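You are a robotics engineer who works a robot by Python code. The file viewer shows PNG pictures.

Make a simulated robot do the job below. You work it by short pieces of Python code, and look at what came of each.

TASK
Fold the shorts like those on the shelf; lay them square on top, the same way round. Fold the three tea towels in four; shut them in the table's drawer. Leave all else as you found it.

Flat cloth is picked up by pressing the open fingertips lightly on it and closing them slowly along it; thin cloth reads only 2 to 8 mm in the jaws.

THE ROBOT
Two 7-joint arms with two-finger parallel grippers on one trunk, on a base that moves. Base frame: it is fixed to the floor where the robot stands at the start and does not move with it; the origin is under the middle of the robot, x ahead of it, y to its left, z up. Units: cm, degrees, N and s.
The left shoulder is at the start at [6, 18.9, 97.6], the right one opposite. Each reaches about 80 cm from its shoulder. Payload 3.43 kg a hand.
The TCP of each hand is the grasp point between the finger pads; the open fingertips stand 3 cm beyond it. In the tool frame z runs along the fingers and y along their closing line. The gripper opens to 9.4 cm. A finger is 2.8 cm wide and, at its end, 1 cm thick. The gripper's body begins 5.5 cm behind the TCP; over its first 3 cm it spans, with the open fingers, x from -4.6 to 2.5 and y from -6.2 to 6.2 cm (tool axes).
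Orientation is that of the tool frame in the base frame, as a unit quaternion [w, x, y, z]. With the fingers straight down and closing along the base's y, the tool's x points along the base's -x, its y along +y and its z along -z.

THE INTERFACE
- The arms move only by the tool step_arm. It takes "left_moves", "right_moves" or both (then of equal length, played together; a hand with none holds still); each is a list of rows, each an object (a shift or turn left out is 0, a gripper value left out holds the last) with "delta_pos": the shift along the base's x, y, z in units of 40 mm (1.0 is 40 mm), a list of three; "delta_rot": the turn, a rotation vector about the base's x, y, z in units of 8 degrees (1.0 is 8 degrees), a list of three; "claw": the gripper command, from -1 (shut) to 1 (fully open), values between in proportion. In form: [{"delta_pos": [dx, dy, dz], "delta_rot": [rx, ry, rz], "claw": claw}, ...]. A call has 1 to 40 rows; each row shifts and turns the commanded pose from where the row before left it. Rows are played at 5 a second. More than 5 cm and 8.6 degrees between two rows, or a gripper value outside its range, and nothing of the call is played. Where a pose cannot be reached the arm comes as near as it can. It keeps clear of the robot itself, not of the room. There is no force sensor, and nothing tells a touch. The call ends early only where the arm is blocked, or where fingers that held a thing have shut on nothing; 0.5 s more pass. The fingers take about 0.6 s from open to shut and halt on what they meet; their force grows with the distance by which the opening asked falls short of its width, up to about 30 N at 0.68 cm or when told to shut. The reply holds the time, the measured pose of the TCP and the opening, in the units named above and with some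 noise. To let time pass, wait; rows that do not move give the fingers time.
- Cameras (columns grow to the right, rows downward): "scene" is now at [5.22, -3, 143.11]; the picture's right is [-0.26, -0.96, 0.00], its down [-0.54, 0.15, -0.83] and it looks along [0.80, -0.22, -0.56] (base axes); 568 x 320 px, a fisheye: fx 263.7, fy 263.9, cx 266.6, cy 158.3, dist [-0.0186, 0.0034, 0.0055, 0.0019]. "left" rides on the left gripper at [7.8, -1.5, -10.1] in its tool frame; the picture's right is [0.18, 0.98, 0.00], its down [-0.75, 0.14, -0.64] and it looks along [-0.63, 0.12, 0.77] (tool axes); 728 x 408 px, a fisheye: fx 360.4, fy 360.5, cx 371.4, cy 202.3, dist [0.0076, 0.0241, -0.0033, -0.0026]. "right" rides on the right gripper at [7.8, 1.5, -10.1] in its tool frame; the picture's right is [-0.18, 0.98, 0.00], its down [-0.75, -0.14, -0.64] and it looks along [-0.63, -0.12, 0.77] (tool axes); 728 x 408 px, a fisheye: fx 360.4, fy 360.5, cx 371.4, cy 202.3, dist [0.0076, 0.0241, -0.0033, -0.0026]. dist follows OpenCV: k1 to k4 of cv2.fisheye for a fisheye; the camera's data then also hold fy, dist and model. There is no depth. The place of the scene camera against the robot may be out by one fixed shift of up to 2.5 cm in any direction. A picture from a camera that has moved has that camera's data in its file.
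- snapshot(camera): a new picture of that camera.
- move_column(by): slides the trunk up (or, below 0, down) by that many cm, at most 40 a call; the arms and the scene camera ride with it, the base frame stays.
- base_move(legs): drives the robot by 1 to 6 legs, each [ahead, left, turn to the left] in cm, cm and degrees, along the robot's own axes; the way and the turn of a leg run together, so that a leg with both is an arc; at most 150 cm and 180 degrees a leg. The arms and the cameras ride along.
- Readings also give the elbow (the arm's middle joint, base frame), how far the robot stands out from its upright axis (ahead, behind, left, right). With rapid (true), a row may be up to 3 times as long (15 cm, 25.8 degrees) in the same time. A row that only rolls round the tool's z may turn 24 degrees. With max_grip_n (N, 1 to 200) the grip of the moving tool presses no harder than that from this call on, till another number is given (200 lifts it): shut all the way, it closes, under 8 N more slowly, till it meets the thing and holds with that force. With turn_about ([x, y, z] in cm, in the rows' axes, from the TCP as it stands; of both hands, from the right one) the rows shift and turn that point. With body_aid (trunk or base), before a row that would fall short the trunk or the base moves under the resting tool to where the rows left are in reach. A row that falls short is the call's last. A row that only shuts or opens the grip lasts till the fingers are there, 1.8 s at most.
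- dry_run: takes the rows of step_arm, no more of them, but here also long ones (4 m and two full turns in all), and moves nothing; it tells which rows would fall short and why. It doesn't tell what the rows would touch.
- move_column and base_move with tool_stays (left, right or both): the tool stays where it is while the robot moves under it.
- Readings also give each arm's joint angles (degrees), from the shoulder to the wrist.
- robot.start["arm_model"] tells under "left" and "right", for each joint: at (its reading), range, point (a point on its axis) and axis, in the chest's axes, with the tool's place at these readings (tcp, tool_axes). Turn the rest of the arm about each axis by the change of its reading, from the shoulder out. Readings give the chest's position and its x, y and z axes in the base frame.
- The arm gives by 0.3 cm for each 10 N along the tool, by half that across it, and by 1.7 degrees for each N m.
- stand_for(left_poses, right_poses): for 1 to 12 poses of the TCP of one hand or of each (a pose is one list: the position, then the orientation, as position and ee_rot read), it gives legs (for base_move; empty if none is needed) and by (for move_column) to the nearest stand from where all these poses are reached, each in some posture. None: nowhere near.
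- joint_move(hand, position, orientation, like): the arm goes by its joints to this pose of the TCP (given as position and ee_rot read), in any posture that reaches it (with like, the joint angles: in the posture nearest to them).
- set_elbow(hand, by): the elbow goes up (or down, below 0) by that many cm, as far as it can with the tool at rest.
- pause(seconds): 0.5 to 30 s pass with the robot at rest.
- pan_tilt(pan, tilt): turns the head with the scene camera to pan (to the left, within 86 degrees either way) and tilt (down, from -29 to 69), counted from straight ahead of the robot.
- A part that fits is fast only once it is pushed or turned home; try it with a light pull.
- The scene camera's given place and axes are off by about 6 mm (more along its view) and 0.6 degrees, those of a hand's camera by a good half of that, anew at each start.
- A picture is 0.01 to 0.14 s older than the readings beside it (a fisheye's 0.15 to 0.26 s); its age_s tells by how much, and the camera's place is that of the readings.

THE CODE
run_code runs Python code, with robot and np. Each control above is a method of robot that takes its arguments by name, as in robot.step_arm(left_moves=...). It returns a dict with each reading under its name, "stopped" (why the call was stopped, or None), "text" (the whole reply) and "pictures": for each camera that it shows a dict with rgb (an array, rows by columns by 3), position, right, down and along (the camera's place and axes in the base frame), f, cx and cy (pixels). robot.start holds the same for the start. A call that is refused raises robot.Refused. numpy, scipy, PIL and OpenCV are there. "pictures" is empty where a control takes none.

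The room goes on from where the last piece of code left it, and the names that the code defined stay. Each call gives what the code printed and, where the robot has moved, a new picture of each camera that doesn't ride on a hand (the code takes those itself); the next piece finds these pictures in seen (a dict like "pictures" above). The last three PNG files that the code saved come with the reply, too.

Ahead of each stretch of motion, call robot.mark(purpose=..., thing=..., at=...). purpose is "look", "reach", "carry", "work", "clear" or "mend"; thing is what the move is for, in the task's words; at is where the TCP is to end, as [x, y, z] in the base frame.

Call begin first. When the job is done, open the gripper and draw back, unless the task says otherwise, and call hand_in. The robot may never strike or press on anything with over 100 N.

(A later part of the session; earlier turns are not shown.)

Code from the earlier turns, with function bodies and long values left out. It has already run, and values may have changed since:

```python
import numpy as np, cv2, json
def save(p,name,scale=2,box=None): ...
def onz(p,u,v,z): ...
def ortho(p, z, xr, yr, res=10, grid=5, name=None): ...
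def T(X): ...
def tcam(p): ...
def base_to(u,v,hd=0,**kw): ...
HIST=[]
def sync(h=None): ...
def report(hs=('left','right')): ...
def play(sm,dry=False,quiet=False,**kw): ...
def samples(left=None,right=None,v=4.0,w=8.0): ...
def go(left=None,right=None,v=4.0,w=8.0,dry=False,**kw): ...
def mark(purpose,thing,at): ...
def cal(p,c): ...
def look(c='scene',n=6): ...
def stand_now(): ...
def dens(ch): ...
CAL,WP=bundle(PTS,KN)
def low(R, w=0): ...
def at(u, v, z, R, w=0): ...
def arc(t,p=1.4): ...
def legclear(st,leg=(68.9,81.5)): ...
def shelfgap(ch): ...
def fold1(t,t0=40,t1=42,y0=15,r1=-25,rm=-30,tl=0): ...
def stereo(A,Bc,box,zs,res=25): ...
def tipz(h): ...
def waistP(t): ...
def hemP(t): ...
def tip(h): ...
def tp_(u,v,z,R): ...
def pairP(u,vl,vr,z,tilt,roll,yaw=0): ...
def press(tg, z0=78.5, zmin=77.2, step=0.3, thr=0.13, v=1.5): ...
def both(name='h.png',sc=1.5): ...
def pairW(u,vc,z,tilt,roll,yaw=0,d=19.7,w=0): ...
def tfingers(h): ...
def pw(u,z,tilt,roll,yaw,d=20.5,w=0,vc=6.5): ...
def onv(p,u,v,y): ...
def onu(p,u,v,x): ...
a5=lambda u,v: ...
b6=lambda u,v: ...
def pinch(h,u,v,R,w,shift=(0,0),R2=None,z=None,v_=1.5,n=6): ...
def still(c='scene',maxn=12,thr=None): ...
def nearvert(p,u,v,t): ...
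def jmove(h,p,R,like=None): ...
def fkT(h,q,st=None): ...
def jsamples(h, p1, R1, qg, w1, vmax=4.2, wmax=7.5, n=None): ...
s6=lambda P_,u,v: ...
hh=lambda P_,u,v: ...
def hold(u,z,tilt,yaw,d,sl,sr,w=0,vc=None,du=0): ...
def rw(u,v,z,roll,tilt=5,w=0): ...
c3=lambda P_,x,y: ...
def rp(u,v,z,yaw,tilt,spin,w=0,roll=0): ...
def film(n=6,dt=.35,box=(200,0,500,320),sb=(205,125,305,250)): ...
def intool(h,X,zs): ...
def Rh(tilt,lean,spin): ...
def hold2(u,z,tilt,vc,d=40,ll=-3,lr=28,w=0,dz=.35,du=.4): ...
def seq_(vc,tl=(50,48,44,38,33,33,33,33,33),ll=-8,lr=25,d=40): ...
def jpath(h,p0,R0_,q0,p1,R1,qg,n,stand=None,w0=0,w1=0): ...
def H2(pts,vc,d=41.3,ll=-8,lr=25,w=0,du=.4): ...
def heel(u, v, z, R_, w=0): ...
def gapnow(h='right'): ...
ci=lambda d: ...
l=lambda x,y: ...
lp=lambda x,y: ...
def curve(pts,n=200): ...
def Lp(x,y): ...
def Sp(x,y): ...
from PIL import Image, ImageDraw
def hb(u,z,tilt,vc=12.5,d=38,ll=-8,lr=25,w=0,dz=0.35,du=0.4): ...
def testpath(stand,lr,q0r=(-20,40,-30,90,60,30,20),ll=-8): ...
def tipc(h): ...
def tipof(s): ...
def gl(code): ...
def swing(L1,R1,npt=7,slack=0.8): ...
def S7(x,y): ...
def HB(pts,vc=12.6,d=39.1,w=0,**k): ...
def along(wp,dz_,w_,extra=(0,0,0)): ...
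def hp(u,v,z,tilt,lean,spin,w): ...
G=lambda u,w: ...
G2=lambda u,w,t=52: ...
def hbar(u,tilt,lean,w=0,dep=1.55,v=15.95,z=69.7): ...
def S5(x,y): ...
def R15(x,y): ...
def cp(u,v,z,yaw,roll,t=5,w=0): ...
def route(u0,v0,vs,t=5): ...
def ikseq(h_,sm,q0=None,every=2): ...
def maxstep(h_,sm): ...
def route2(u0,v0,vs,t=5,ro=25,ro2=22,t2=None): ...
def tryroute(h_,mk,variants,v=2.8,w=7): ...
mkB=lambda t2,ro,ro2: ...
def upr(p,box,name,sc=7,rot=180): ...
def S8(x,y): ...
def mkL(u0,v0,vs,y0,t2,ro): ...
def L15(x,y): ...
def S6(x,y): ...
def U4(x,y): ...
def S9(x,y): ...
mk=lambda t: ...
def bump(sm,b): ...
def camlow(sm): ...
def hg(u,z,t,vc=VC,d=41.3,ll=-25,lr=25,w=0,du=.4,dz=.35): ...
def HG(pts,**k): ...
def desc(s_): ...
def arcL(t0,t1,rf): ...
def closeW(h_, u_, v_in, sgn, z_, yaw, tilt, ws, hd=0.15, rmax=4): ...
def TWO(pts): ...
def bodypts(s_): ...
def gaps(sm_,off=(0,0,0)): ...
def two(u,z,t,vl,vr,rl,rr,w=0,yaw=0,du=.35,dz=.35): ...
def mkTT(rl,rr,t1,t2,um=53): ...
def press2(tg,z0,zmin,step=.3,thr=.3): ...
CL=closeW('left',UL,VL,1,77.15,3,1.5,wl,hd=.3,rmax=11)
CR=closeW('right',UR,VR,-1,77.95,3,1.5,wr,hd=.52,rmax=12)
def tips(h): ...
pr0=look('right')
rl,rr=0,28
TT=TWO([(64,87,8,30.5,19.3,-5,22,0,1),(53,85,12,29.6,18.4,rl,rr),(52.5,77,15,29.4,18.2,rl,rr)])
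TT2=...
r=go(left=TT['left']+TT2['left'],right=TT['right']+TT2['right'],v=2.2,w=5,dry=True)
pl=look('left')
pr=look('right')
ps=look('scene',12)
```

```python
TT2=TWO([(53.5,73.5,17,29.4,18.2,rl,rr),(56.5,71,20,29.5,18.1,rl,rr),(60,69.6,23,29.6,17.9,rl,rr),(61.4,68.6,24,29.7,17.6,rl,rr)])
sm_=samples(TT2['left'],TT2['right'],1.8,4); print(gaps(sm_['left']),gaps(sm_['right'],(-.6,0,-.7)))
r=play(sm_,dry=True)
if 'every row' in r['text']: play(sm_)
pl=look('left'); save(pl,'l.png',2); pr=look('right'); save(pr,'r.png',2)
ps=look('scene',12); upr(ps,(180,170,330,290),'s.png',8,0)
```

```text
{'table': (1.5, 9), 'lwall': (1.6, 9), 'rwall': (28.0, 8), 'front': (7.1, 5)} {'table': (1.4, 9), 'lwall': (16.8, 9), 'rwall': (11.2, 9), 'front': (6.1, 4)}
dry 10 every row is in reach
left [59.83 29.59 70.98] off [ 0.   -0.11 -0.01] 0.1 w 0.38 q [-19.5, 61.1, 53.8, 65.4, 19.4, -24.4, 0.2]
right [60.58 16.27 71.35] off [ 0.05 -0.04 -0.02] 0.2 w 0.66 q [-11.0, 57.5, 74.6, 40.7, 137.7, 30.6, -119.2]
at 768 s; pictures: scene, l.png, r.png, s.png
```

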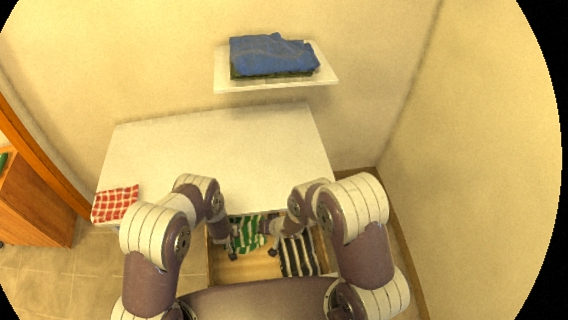

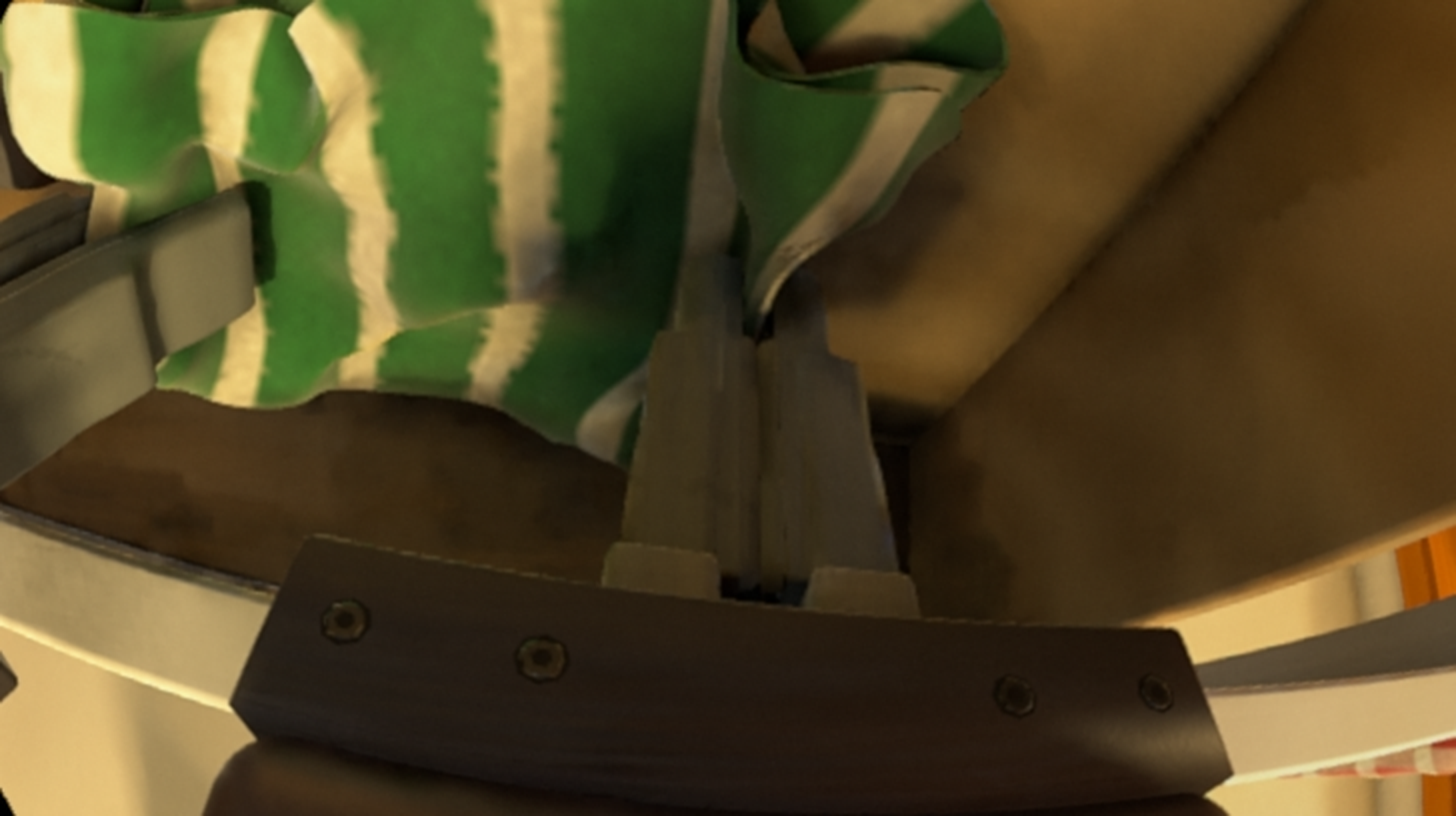

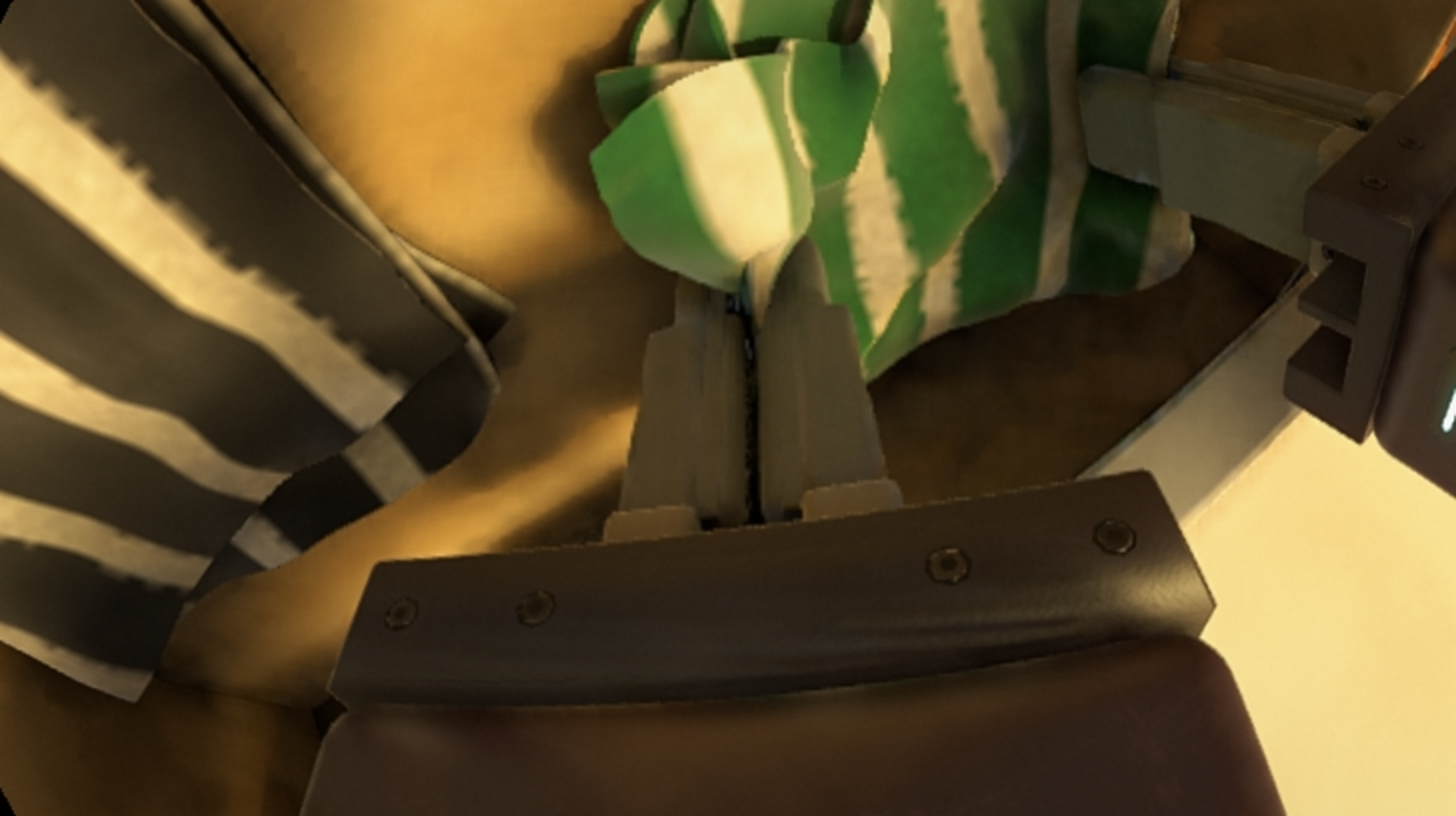

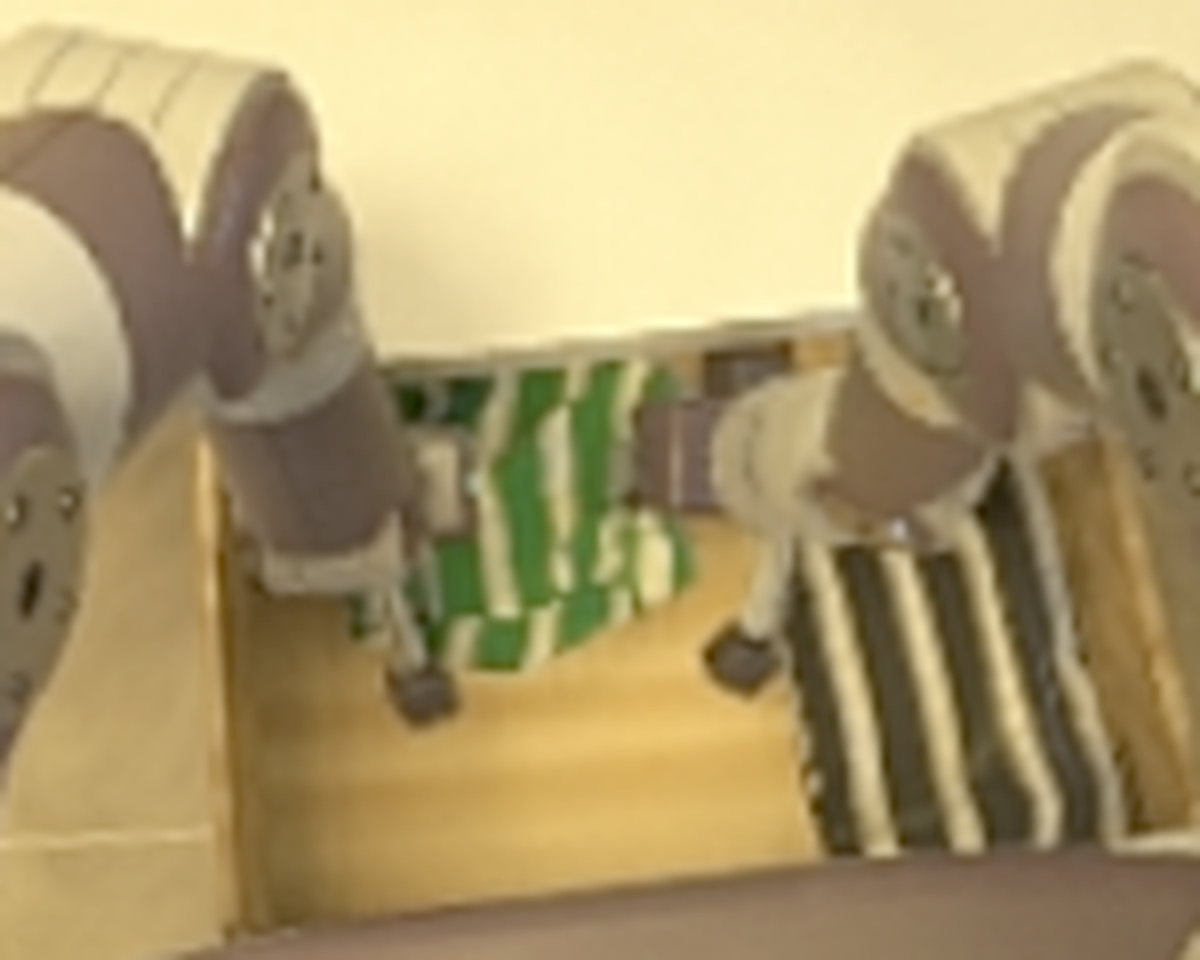

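```python
mark('clear','green tea towel',(53,23,80))
TT3=TWO([(61.4,68.6,24,30.0,17.3,0,27,2.0),(61.2,68.6,24,31.5,15.3,0,23,2.0),(60.8,68.9,23,32.9,13.6,0,20,1.8),(58,73,21,32.7,12.8,0,20,1.8),(54,80,15,32,13,0,22,2.5)])
TT3['left'][0]+= (None,2); TT3['right'][0]+=(None,2)
sm_=samples(TT3['left'],TT3['right'],1.8,4); print(gaps(sm_['left']),gaps(sm_['right'],(-.6,0,-.7)))
r=play(sm_,dry=True)
if 'every row' in r['text']: play(sm_)
pl=look('left'); save(pl,'l.png',2); pr=look('right'); save(pr,'r.png',2)
ps=look('scene',12); upr(ps,(180,170,330,290),'s.png',8,0)
```

```text
{'table': (1.5, 0), 'lwall': (0.7, 4), 'rwall': (28.2, 0), 'front': (9.0, 6)} {'table': (1.4, 0), 'lwall': (16.9, 0), 'rwall': (9.1, 4), 'front': (8.5, 6)}
dry 13 every row is in reach
left [52.84 31.92 82.53] off [-0.03 -0.08 -0.02] 0.3 w 2.38 q [-17.7, 29.8, 60.6, 92.8, 15.2, -18.1, 2.6]
right [53.58 11.89 82.99] off [ 0.   -0.02 -0.05] 0.2 w 2.38 q [-6.0, 19.9, 79.8, 77.2, 126.7, 24.3, -117.4]
at 771 s; pictures: scene, l.png, r.png, s.png
```

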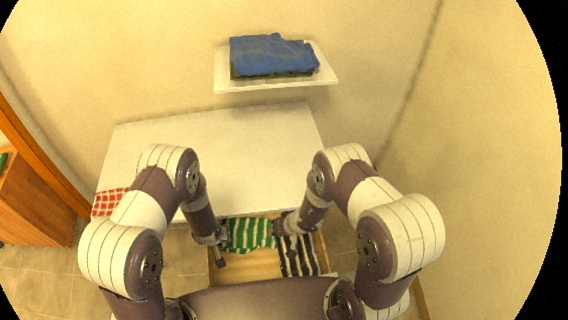

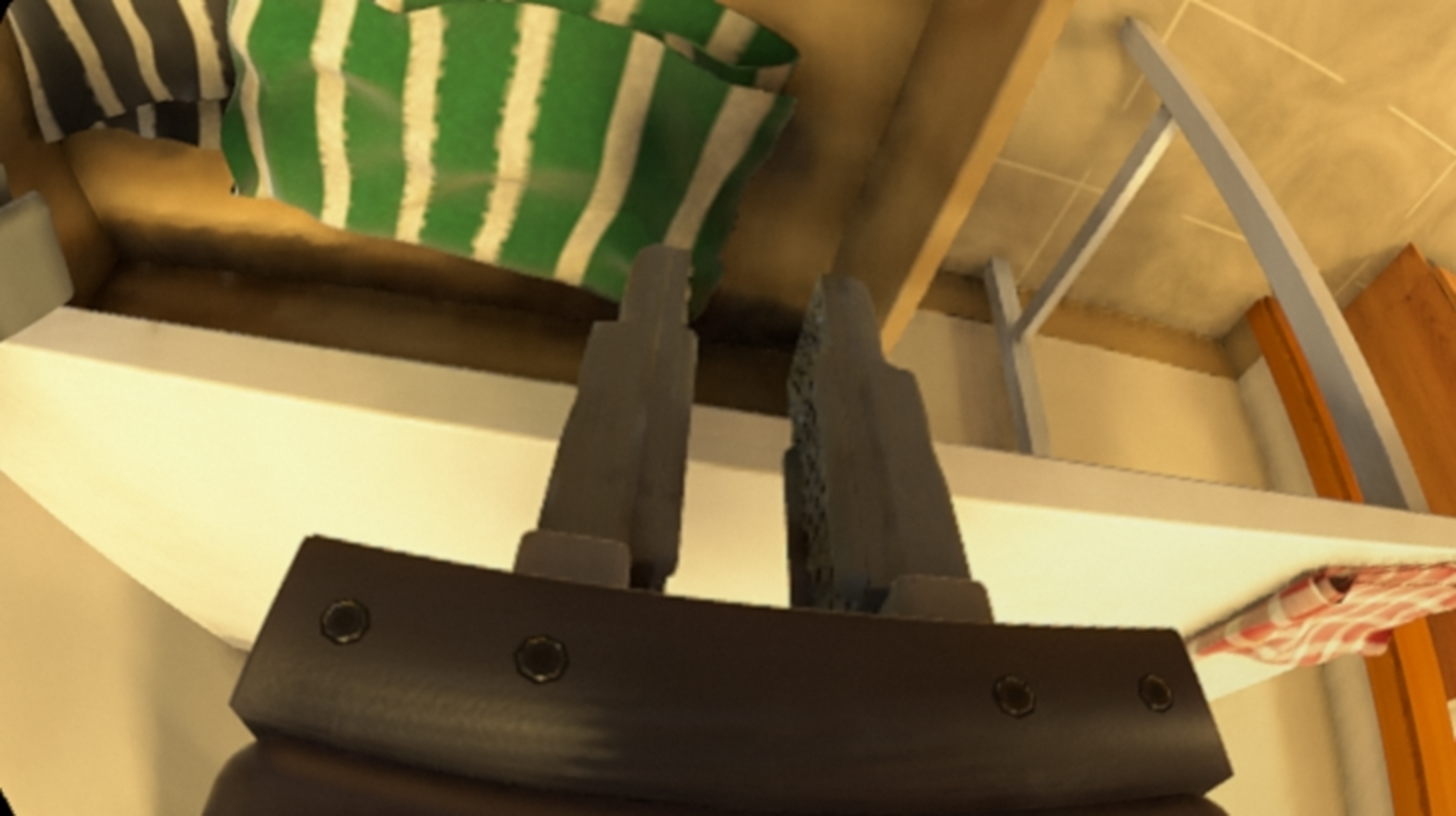

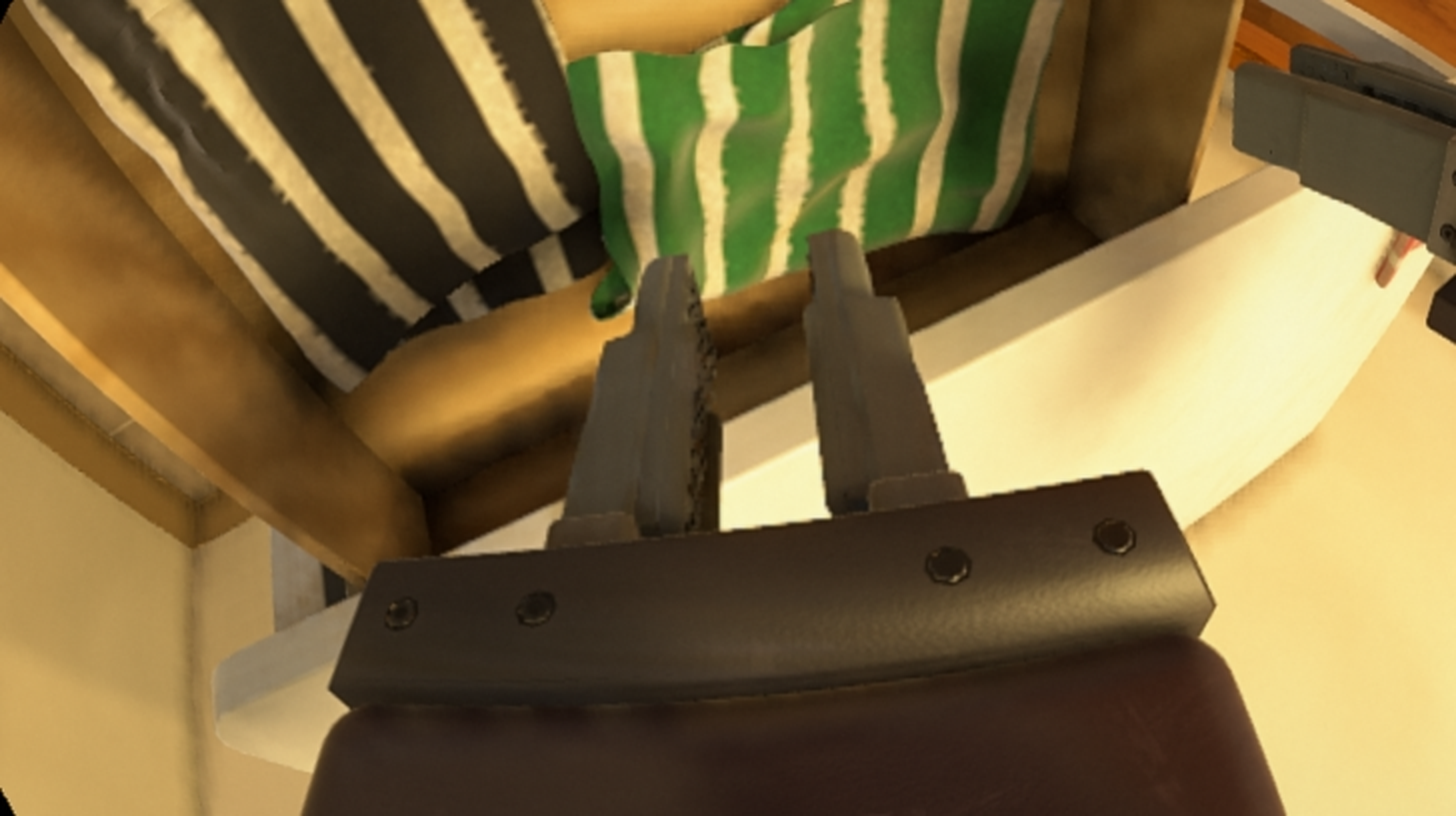

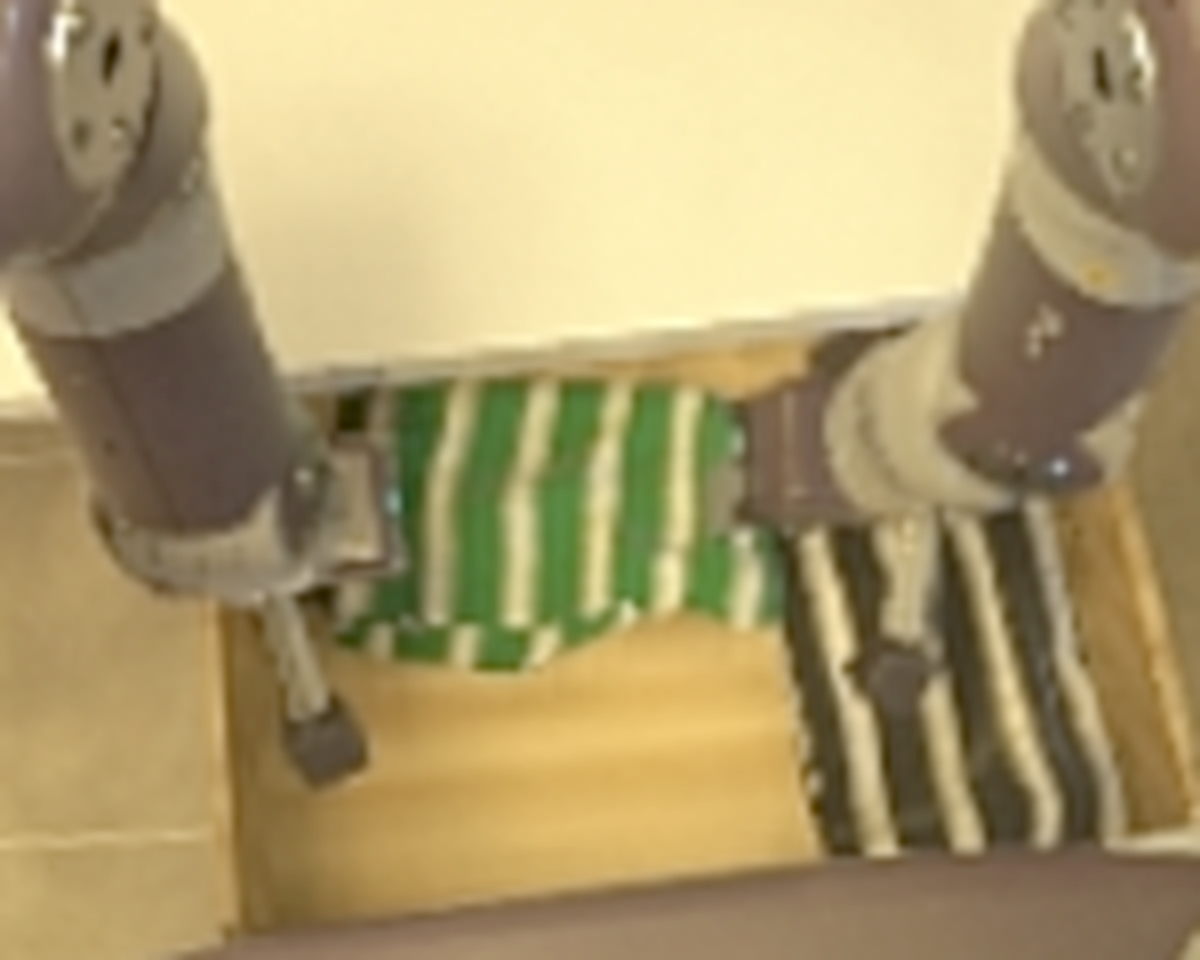

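```python
ortho(ps,66.6,(34,72),(-8,42),20,2,'o.png')
ortho(pl,67.0,(48,74),(4,40),26,2,'o2.png')
ortho(pr,67.0,(48,74),(4,40),26,2,'o3.png')
```

```text
at 771 s; pictures: o.png, o2.png, o3.png
```

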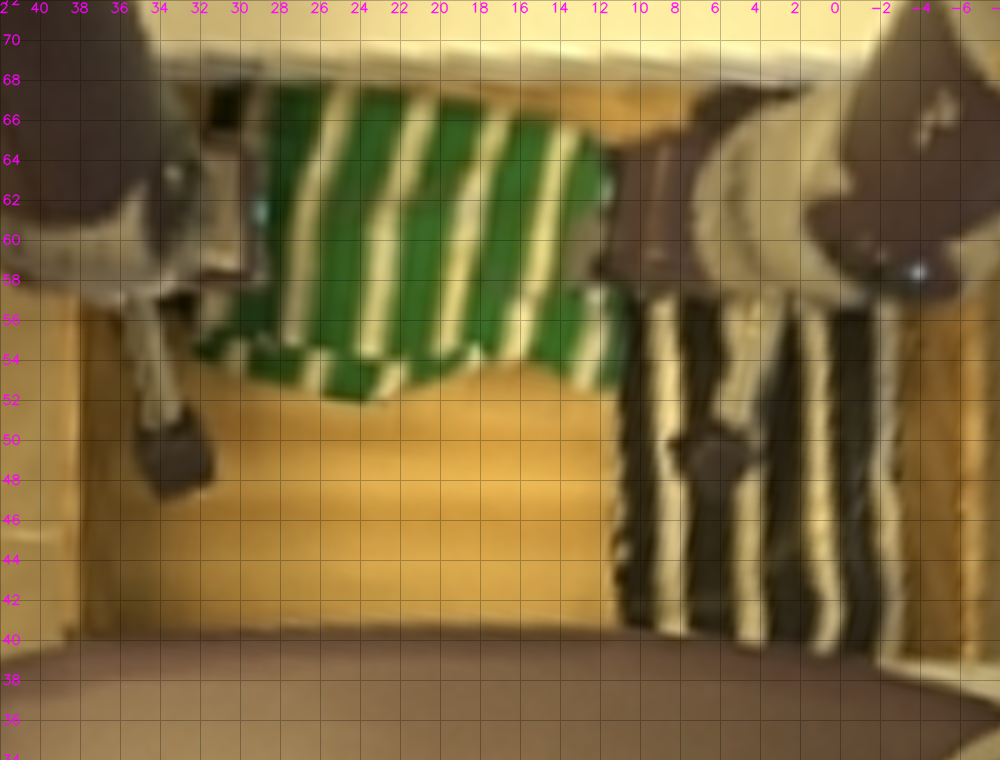

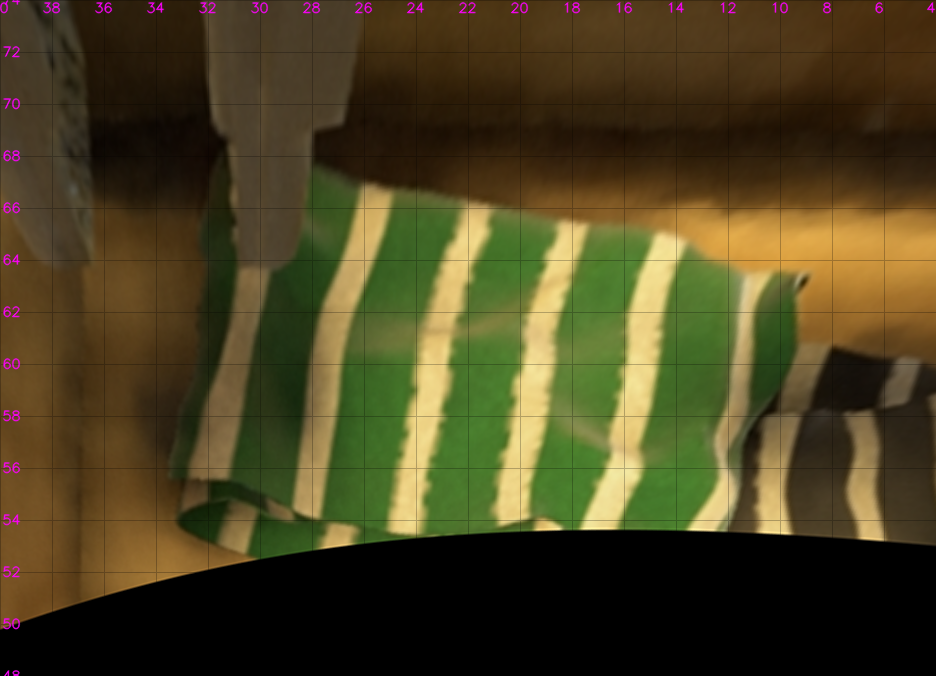

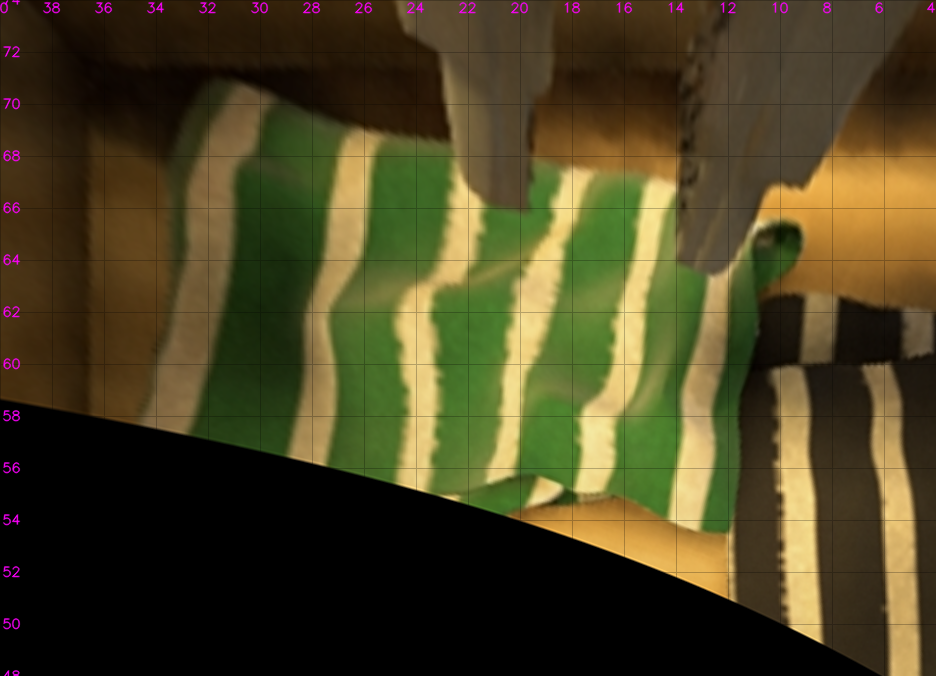

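```python
save(ps,'s.png',2.5)
for e in HIST[::-1]:
    if e['cam']=='scene' and T([e['st']['robot x, y, heading'][0],e['st']['robot x, y, heading'][1],0])[1]>38:
        pq=tcam(cal(e,CAL)); break
for x,y in [(280,522),(222,622),(100,620),(5,610)]: print(np.round(onz(pq,x/2.5,y/2.5,0),1))
vs=[T([e['st']['robot x, y, heading'][0],e['st']['robot x, y, heading'][1],0])[:2].round() for e in HIST]
print(sorted({tuple(v) for v in vs},key=lambda a:-a[1])[:6])
ortho(ps,78.4,(58,88),(55,92),22,2,'o.png')
```

```text
[117.4 147.4   0. ]
[ 83.8 164.2   0. ]
[ 83.1 220.6   0. ]
[ 84.5 280.9   0. ]
[(np.float64(27.0), np.float64(78.0)), (np.float64(38.0), np.float64(70.0)), (np.float64(27.0), np.float64(66.0)), (np.float64(39.0), np.float64(61.0)), (np.float64(41.0), np.float64(59.0)), (np.float64(28.0), np.float64(51.0))]
at 771 s; pictures: s.png, o.png
```

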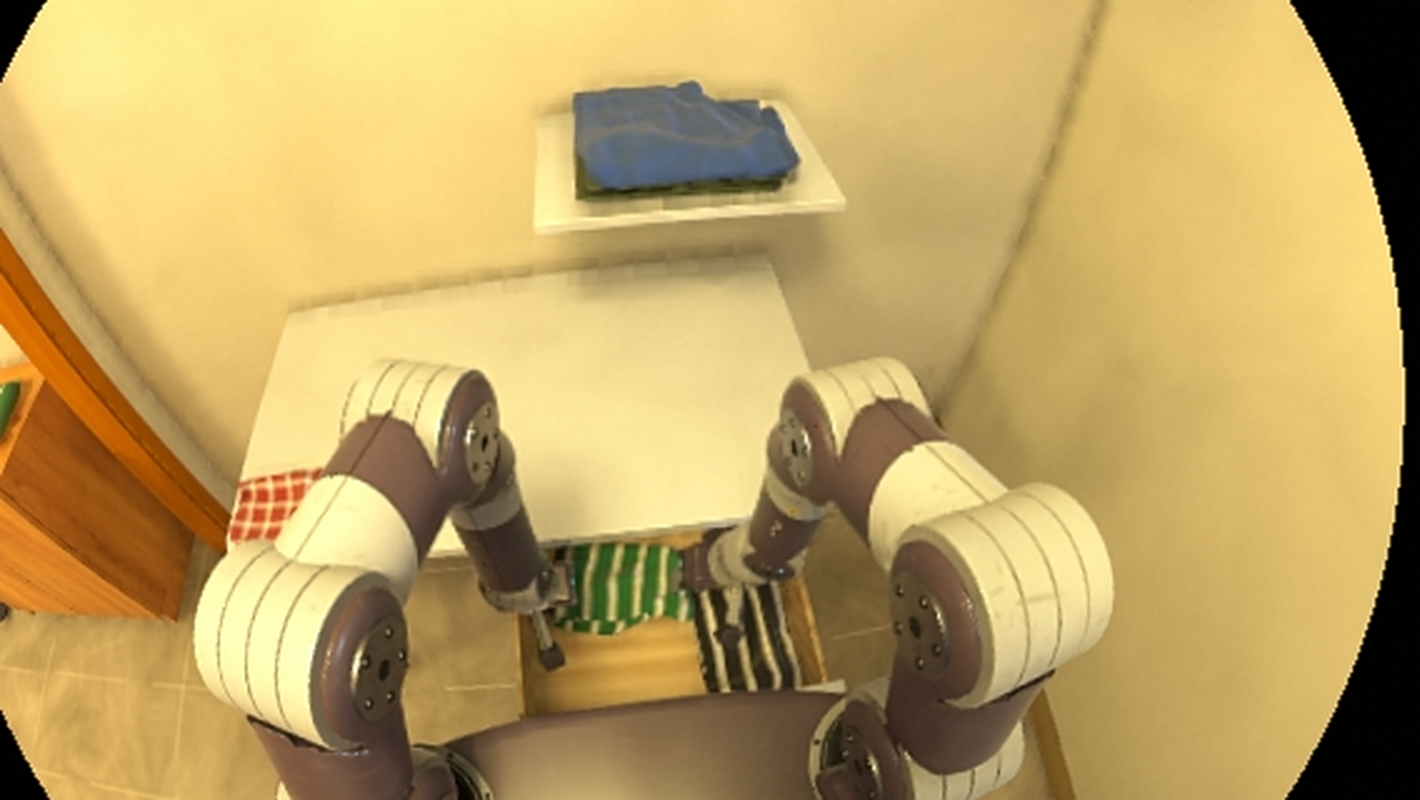

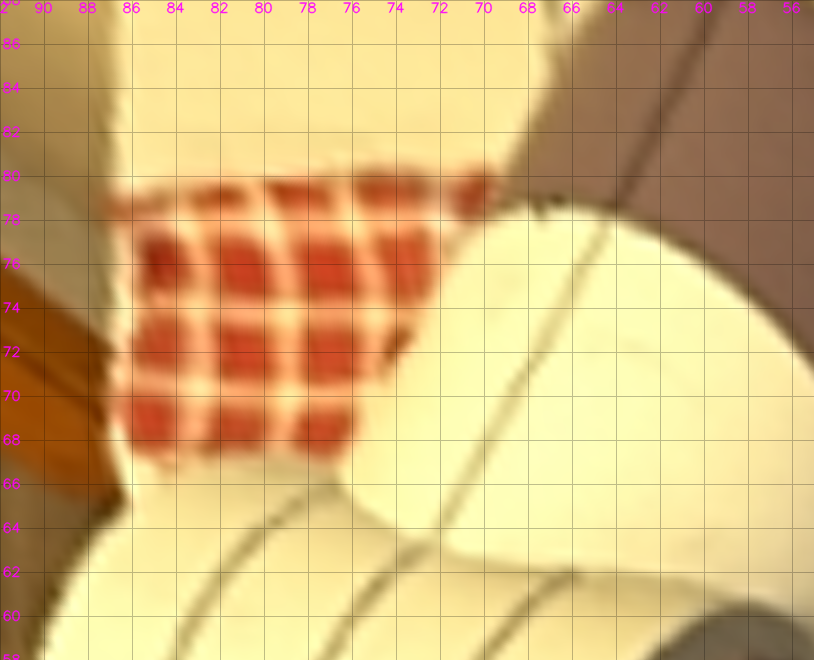

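```python
mark('reach','red tea towel',(73,74,86))
base_to(17,72); sync(); report()
ps=look('scene',12); ortho(ps,78.4,(58,88),(55,95),22,2,'o.png')
WL=cp(72.5,85.5,86,0,-3,3,6.5); WR=cp(73.5,63.5,86,0,4,3,5.5)
smL=jsamples('left',WL[0],WL[1],[-5,57,16,70,5,32,3],6.5,n=12)
smR=jsamples('right',WR[0],WR[1],[-9,61,12,69,8,34,-1],5.5,n=len(smL))
smL=bump(smL,(0,0,2.5)); smR=bump(smR,(0,0,2.5))
print([desc(s)[0] for s in smL],maxstep('left',smL)); print([desc(s)[0] for s in smR],maxstep('right',smR))
print(gaps(smL)['table'],gaps(smR,(-.6,0,-.7))['table'])
if len(smL)==len(smR): r=play({'left':smL,'right':smR},dry=True)
```

```text
base [17.  72.5  0. ] 0.3 None
left [52.83 83.27 82.53] off [0. 0. 0.] 0.0 w 2.38 q [-17.6, 29.8, 60.6, 92.8, 15.1, -18.0, 2.6]
right [53.59 63.29 82.99] off [0. 0. 0.] 0.0 w 2.38 q [-6.0, 19.8, 79.9, 77.2, 126.7, 24.3, -117.4]
left q [-5. 58. 16. 70.  5. 33.  1.] rows 12
right q [-10.  62.  11.  68.   6.  36.   5.] rows 12
[[55.3, 82.8, 80.4], [57.0, 82.5, 81.2], [58.7, 82.2, 81.9], [60.4, 82.1, 82.7], [62.1, 82.1, 83.4], [63.8, 82.2, 83.9], [65.4, 82.4, 84.4], [67.0, 82.8, 84.8], [68.5, 83.3, 85.2], [69.9, 83.9, 85.5], [71.3, 84.6, 85.7], [72.5, 85.5, 86.0]] (np.float64(2.0), np.float64(1.3))
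[[56.5, 66.0, 81.9], [58.3, 67.4, 83.4], [59.8, 68.5, 84.7], [61.2, 69.3, 85.7], [62.4, 69.8, 86.4], [63.6, 69.8, 86.8], [64.8, 69.5, 86.9], [66.1, 68.8, 86.9], [67.7, 67.8, 86.6], [69.4, 66.5, 86.3], [71.4, 65.0, 86.1], [73.5, 63.5, 86.0]] (np.float64(3.1), np.float64(5.5))
(5.4, 3) (5.9, 1)
dry 12 every row is in reach
at 774 s; pictures: scene, o.png
```

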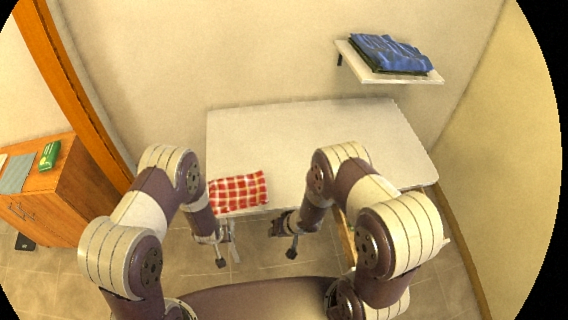

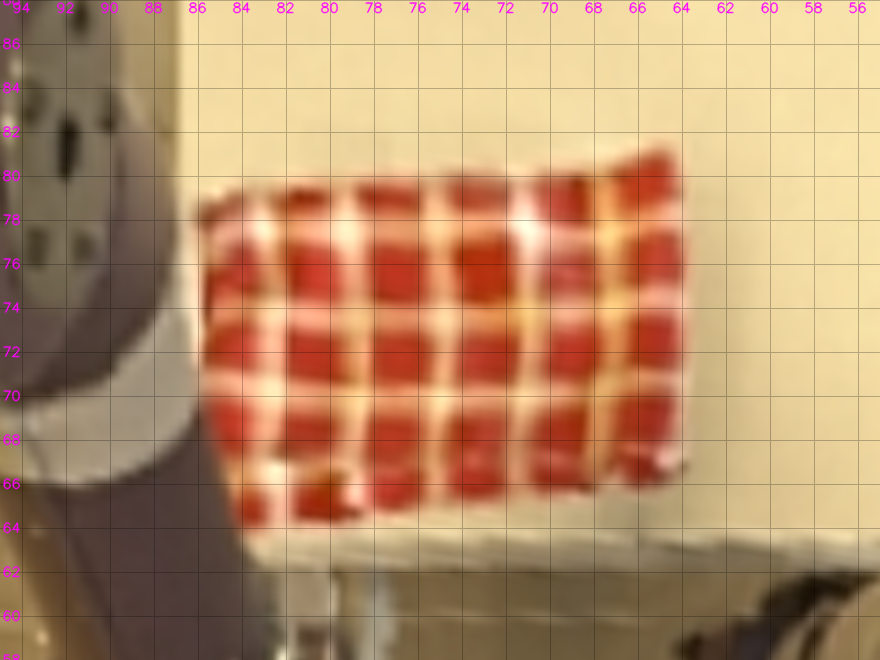

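```python
smR2=bump(smR,(0,-4,0))
r=play({'left':smL,'right':smR2},dry=True)
play({'left':smL,'right':smR2 if 'every row' in r['text'] else smR})
pl=look('left'); save(pl,'l.png',2); pr=look('right'); save(pr,'r.png',2)
a=ortho(pl,78.2,(62,84),(74,92),30,2); b=ortho(pr,78.9,(62,84),(58,76),30,2)
Image.fromarray(np.concatenate([a,b],1)).save('o.png')
```

```text
dry 12 every row is in reach
left [72.4  85.69 88.94] off [ 0.05  0.03 -0.05] 0.3 w 6.47 q [-5.2, 56.9, 16.3, 70.5, 4.4, 33.1, 1.6]
right [73.23 63.31 88.93] off [-0.11  0.02 -0.06] 0.2 w 5.56 q [-10.0, 63.2, 7.0, 71.9, 6.1, 34.1, 5.1]
at 778 s; pictures: scene, l.png, r.png, o.png
```

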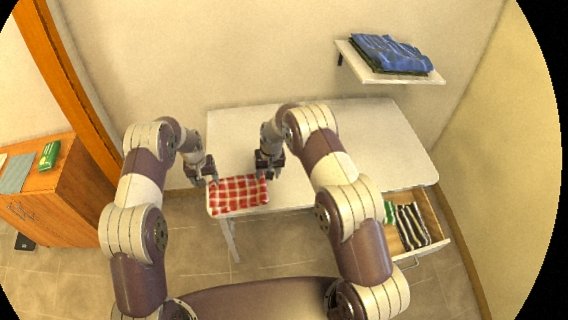

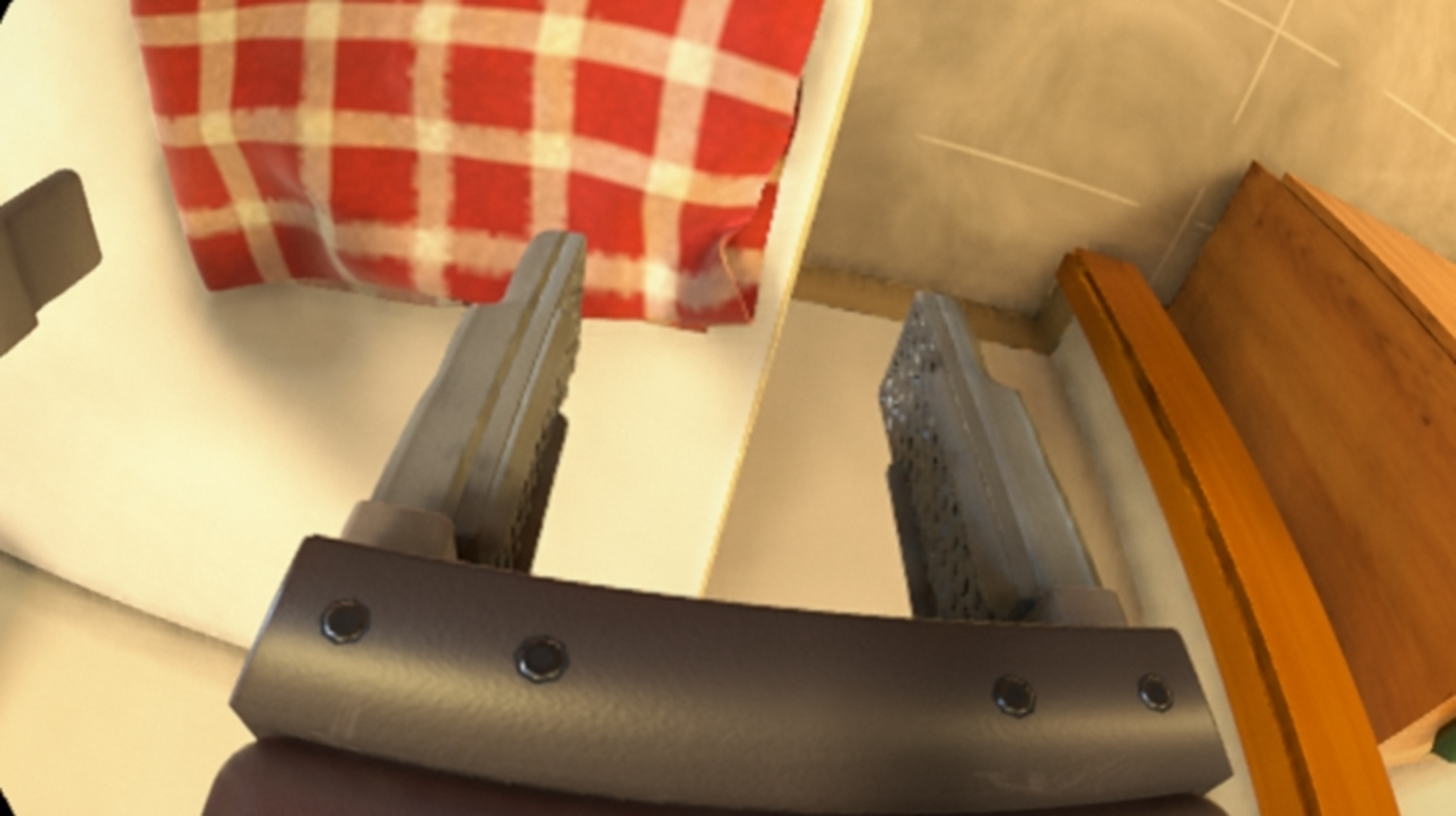

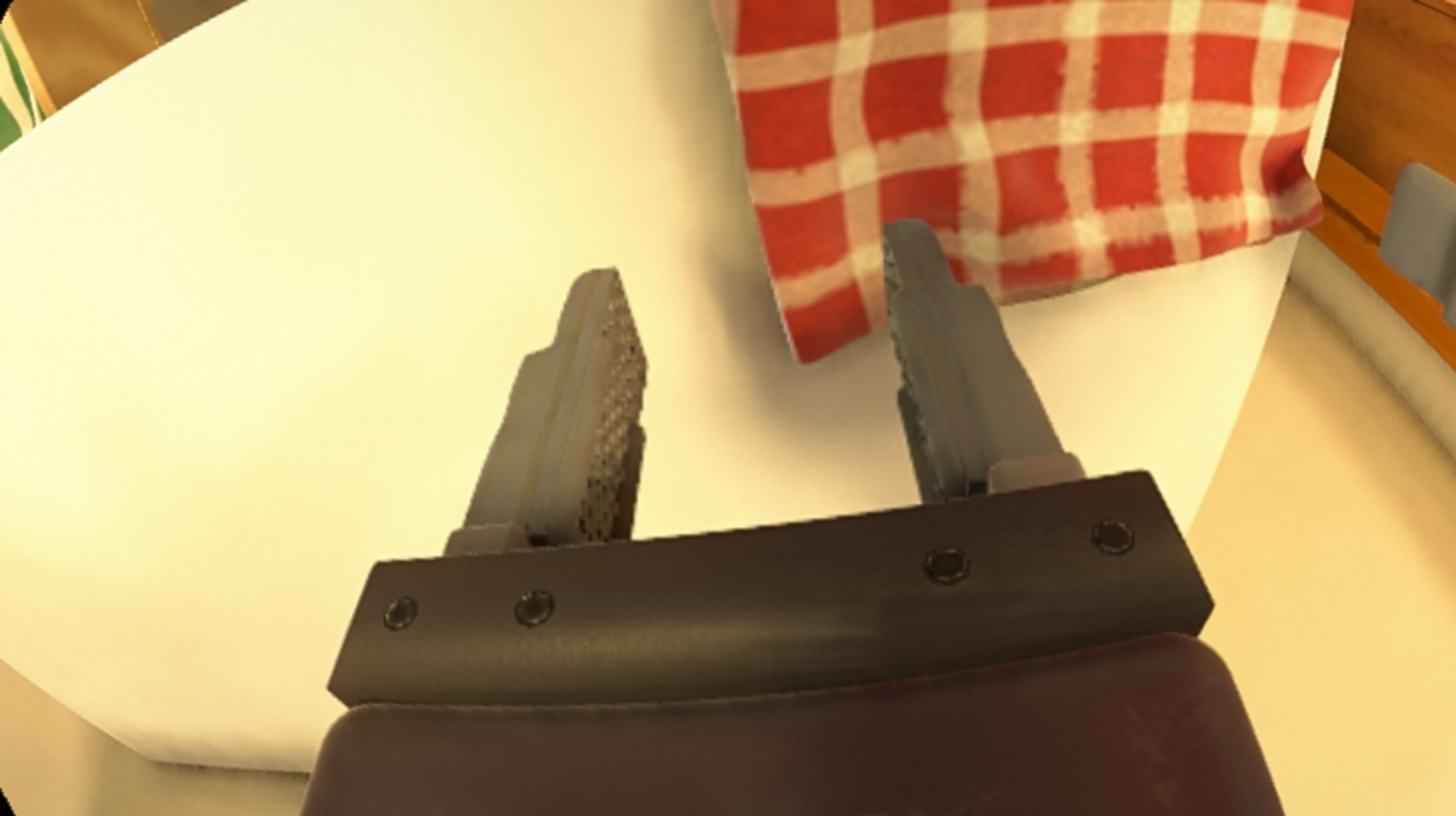

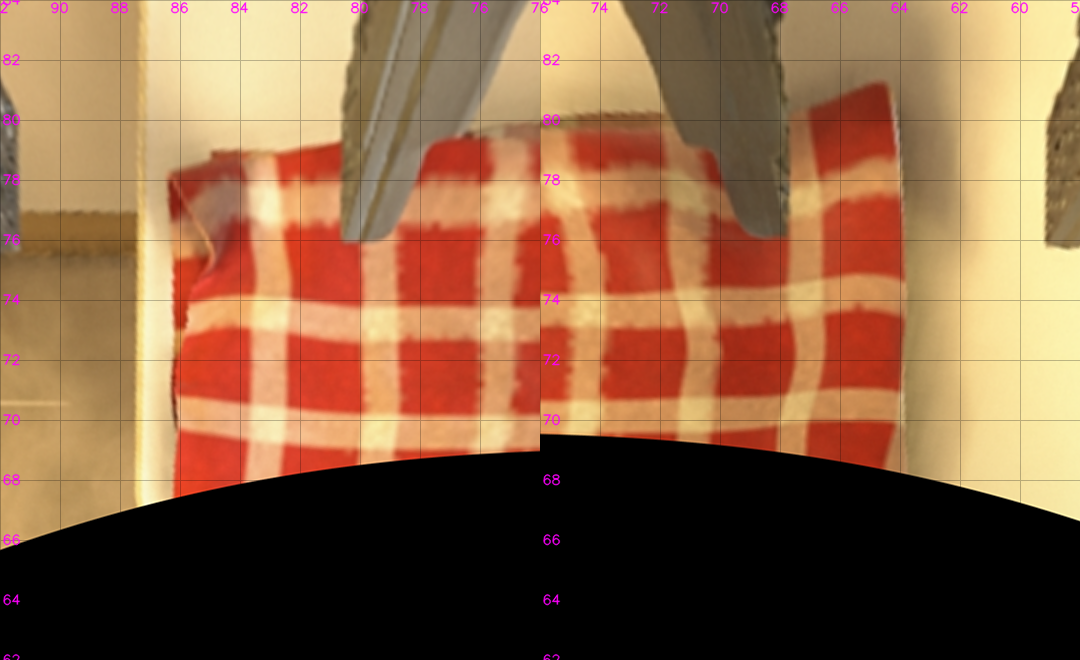

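```python
UL,UR,VL,VR=71.7,73.5,80.3,68.2
wl=[6.5,6.0,5.5,5.0,4.4,3.8,3.2,2.6,2.0,1.5,1.1,.7]; wr=[5.5,5.1,4.7,4.2,3.7,3.2,2.7,2.2,1.7,1.2,.8,.6]
CL=closeW('left',UL,VL,1,77.15,1,1.5,wl,hd=.36,rmax=11); CR=closeW('right',UR,VR,-1,77.95,1,1.5,wr,hd=.33,rmax=11)
RL0=CL[0][1];RR0=CR[0][1]
cl=(CL[0][0]+RL0.apply([0,0,3]))[:2]; cr=(CR[0][0]+RR0.apply([0,0,3]))[:2]
mark('reach','red tea towel',(72.5,74.5,80.6))
go(left=[(at(cl[0],cl[1],81.5,RL0,wl[0]),RL0,wl[0]),(at(cl[0],cl[1],78.5,RL0,wl[0]),RL0,wl[0],1.5)],right=[(at(cr[0],cr[1],82.3,RR0,wr[0]),RR0,wr[0]),(at(cr[0],cr[1],79.2,RR0,wr[0]),RR0,wr[0],1.5)],v=3,quiet=True)
zz=press2({'left':(cl[0],cl[1],RL0,wl[0]),'right':(cr[0],cr[1],RR0,wr[0])},{'left':77.75,'right':78.5},{'left':77.1,'right':77.5})
pl=look('left'); save(pl,'l.png',2); pr=look('right'); save(pr,'r.png',2)
```

```text
left 77.75 tips [78.17, 77.88] [ 0.03 -0.    0.03] | right 78.5 tips [78.63, 78.88] [-0.01 -0.02  0.03] | 
left 77.45 tips [77.99, 77.7] [ 0.02 -0.02  0.15] | right 78.2 tips [78.45, 78.72] [-0.02 -0.08  0.16] | 
left 77.15 tips [77.97, 77.68] [ 0.02 -0.02  0.43] | right 77.9 tips [78.45, 78.7] [-0.01 -0.08  0.45] |
at 782 s; pictures: scene, l.png, r.png
```

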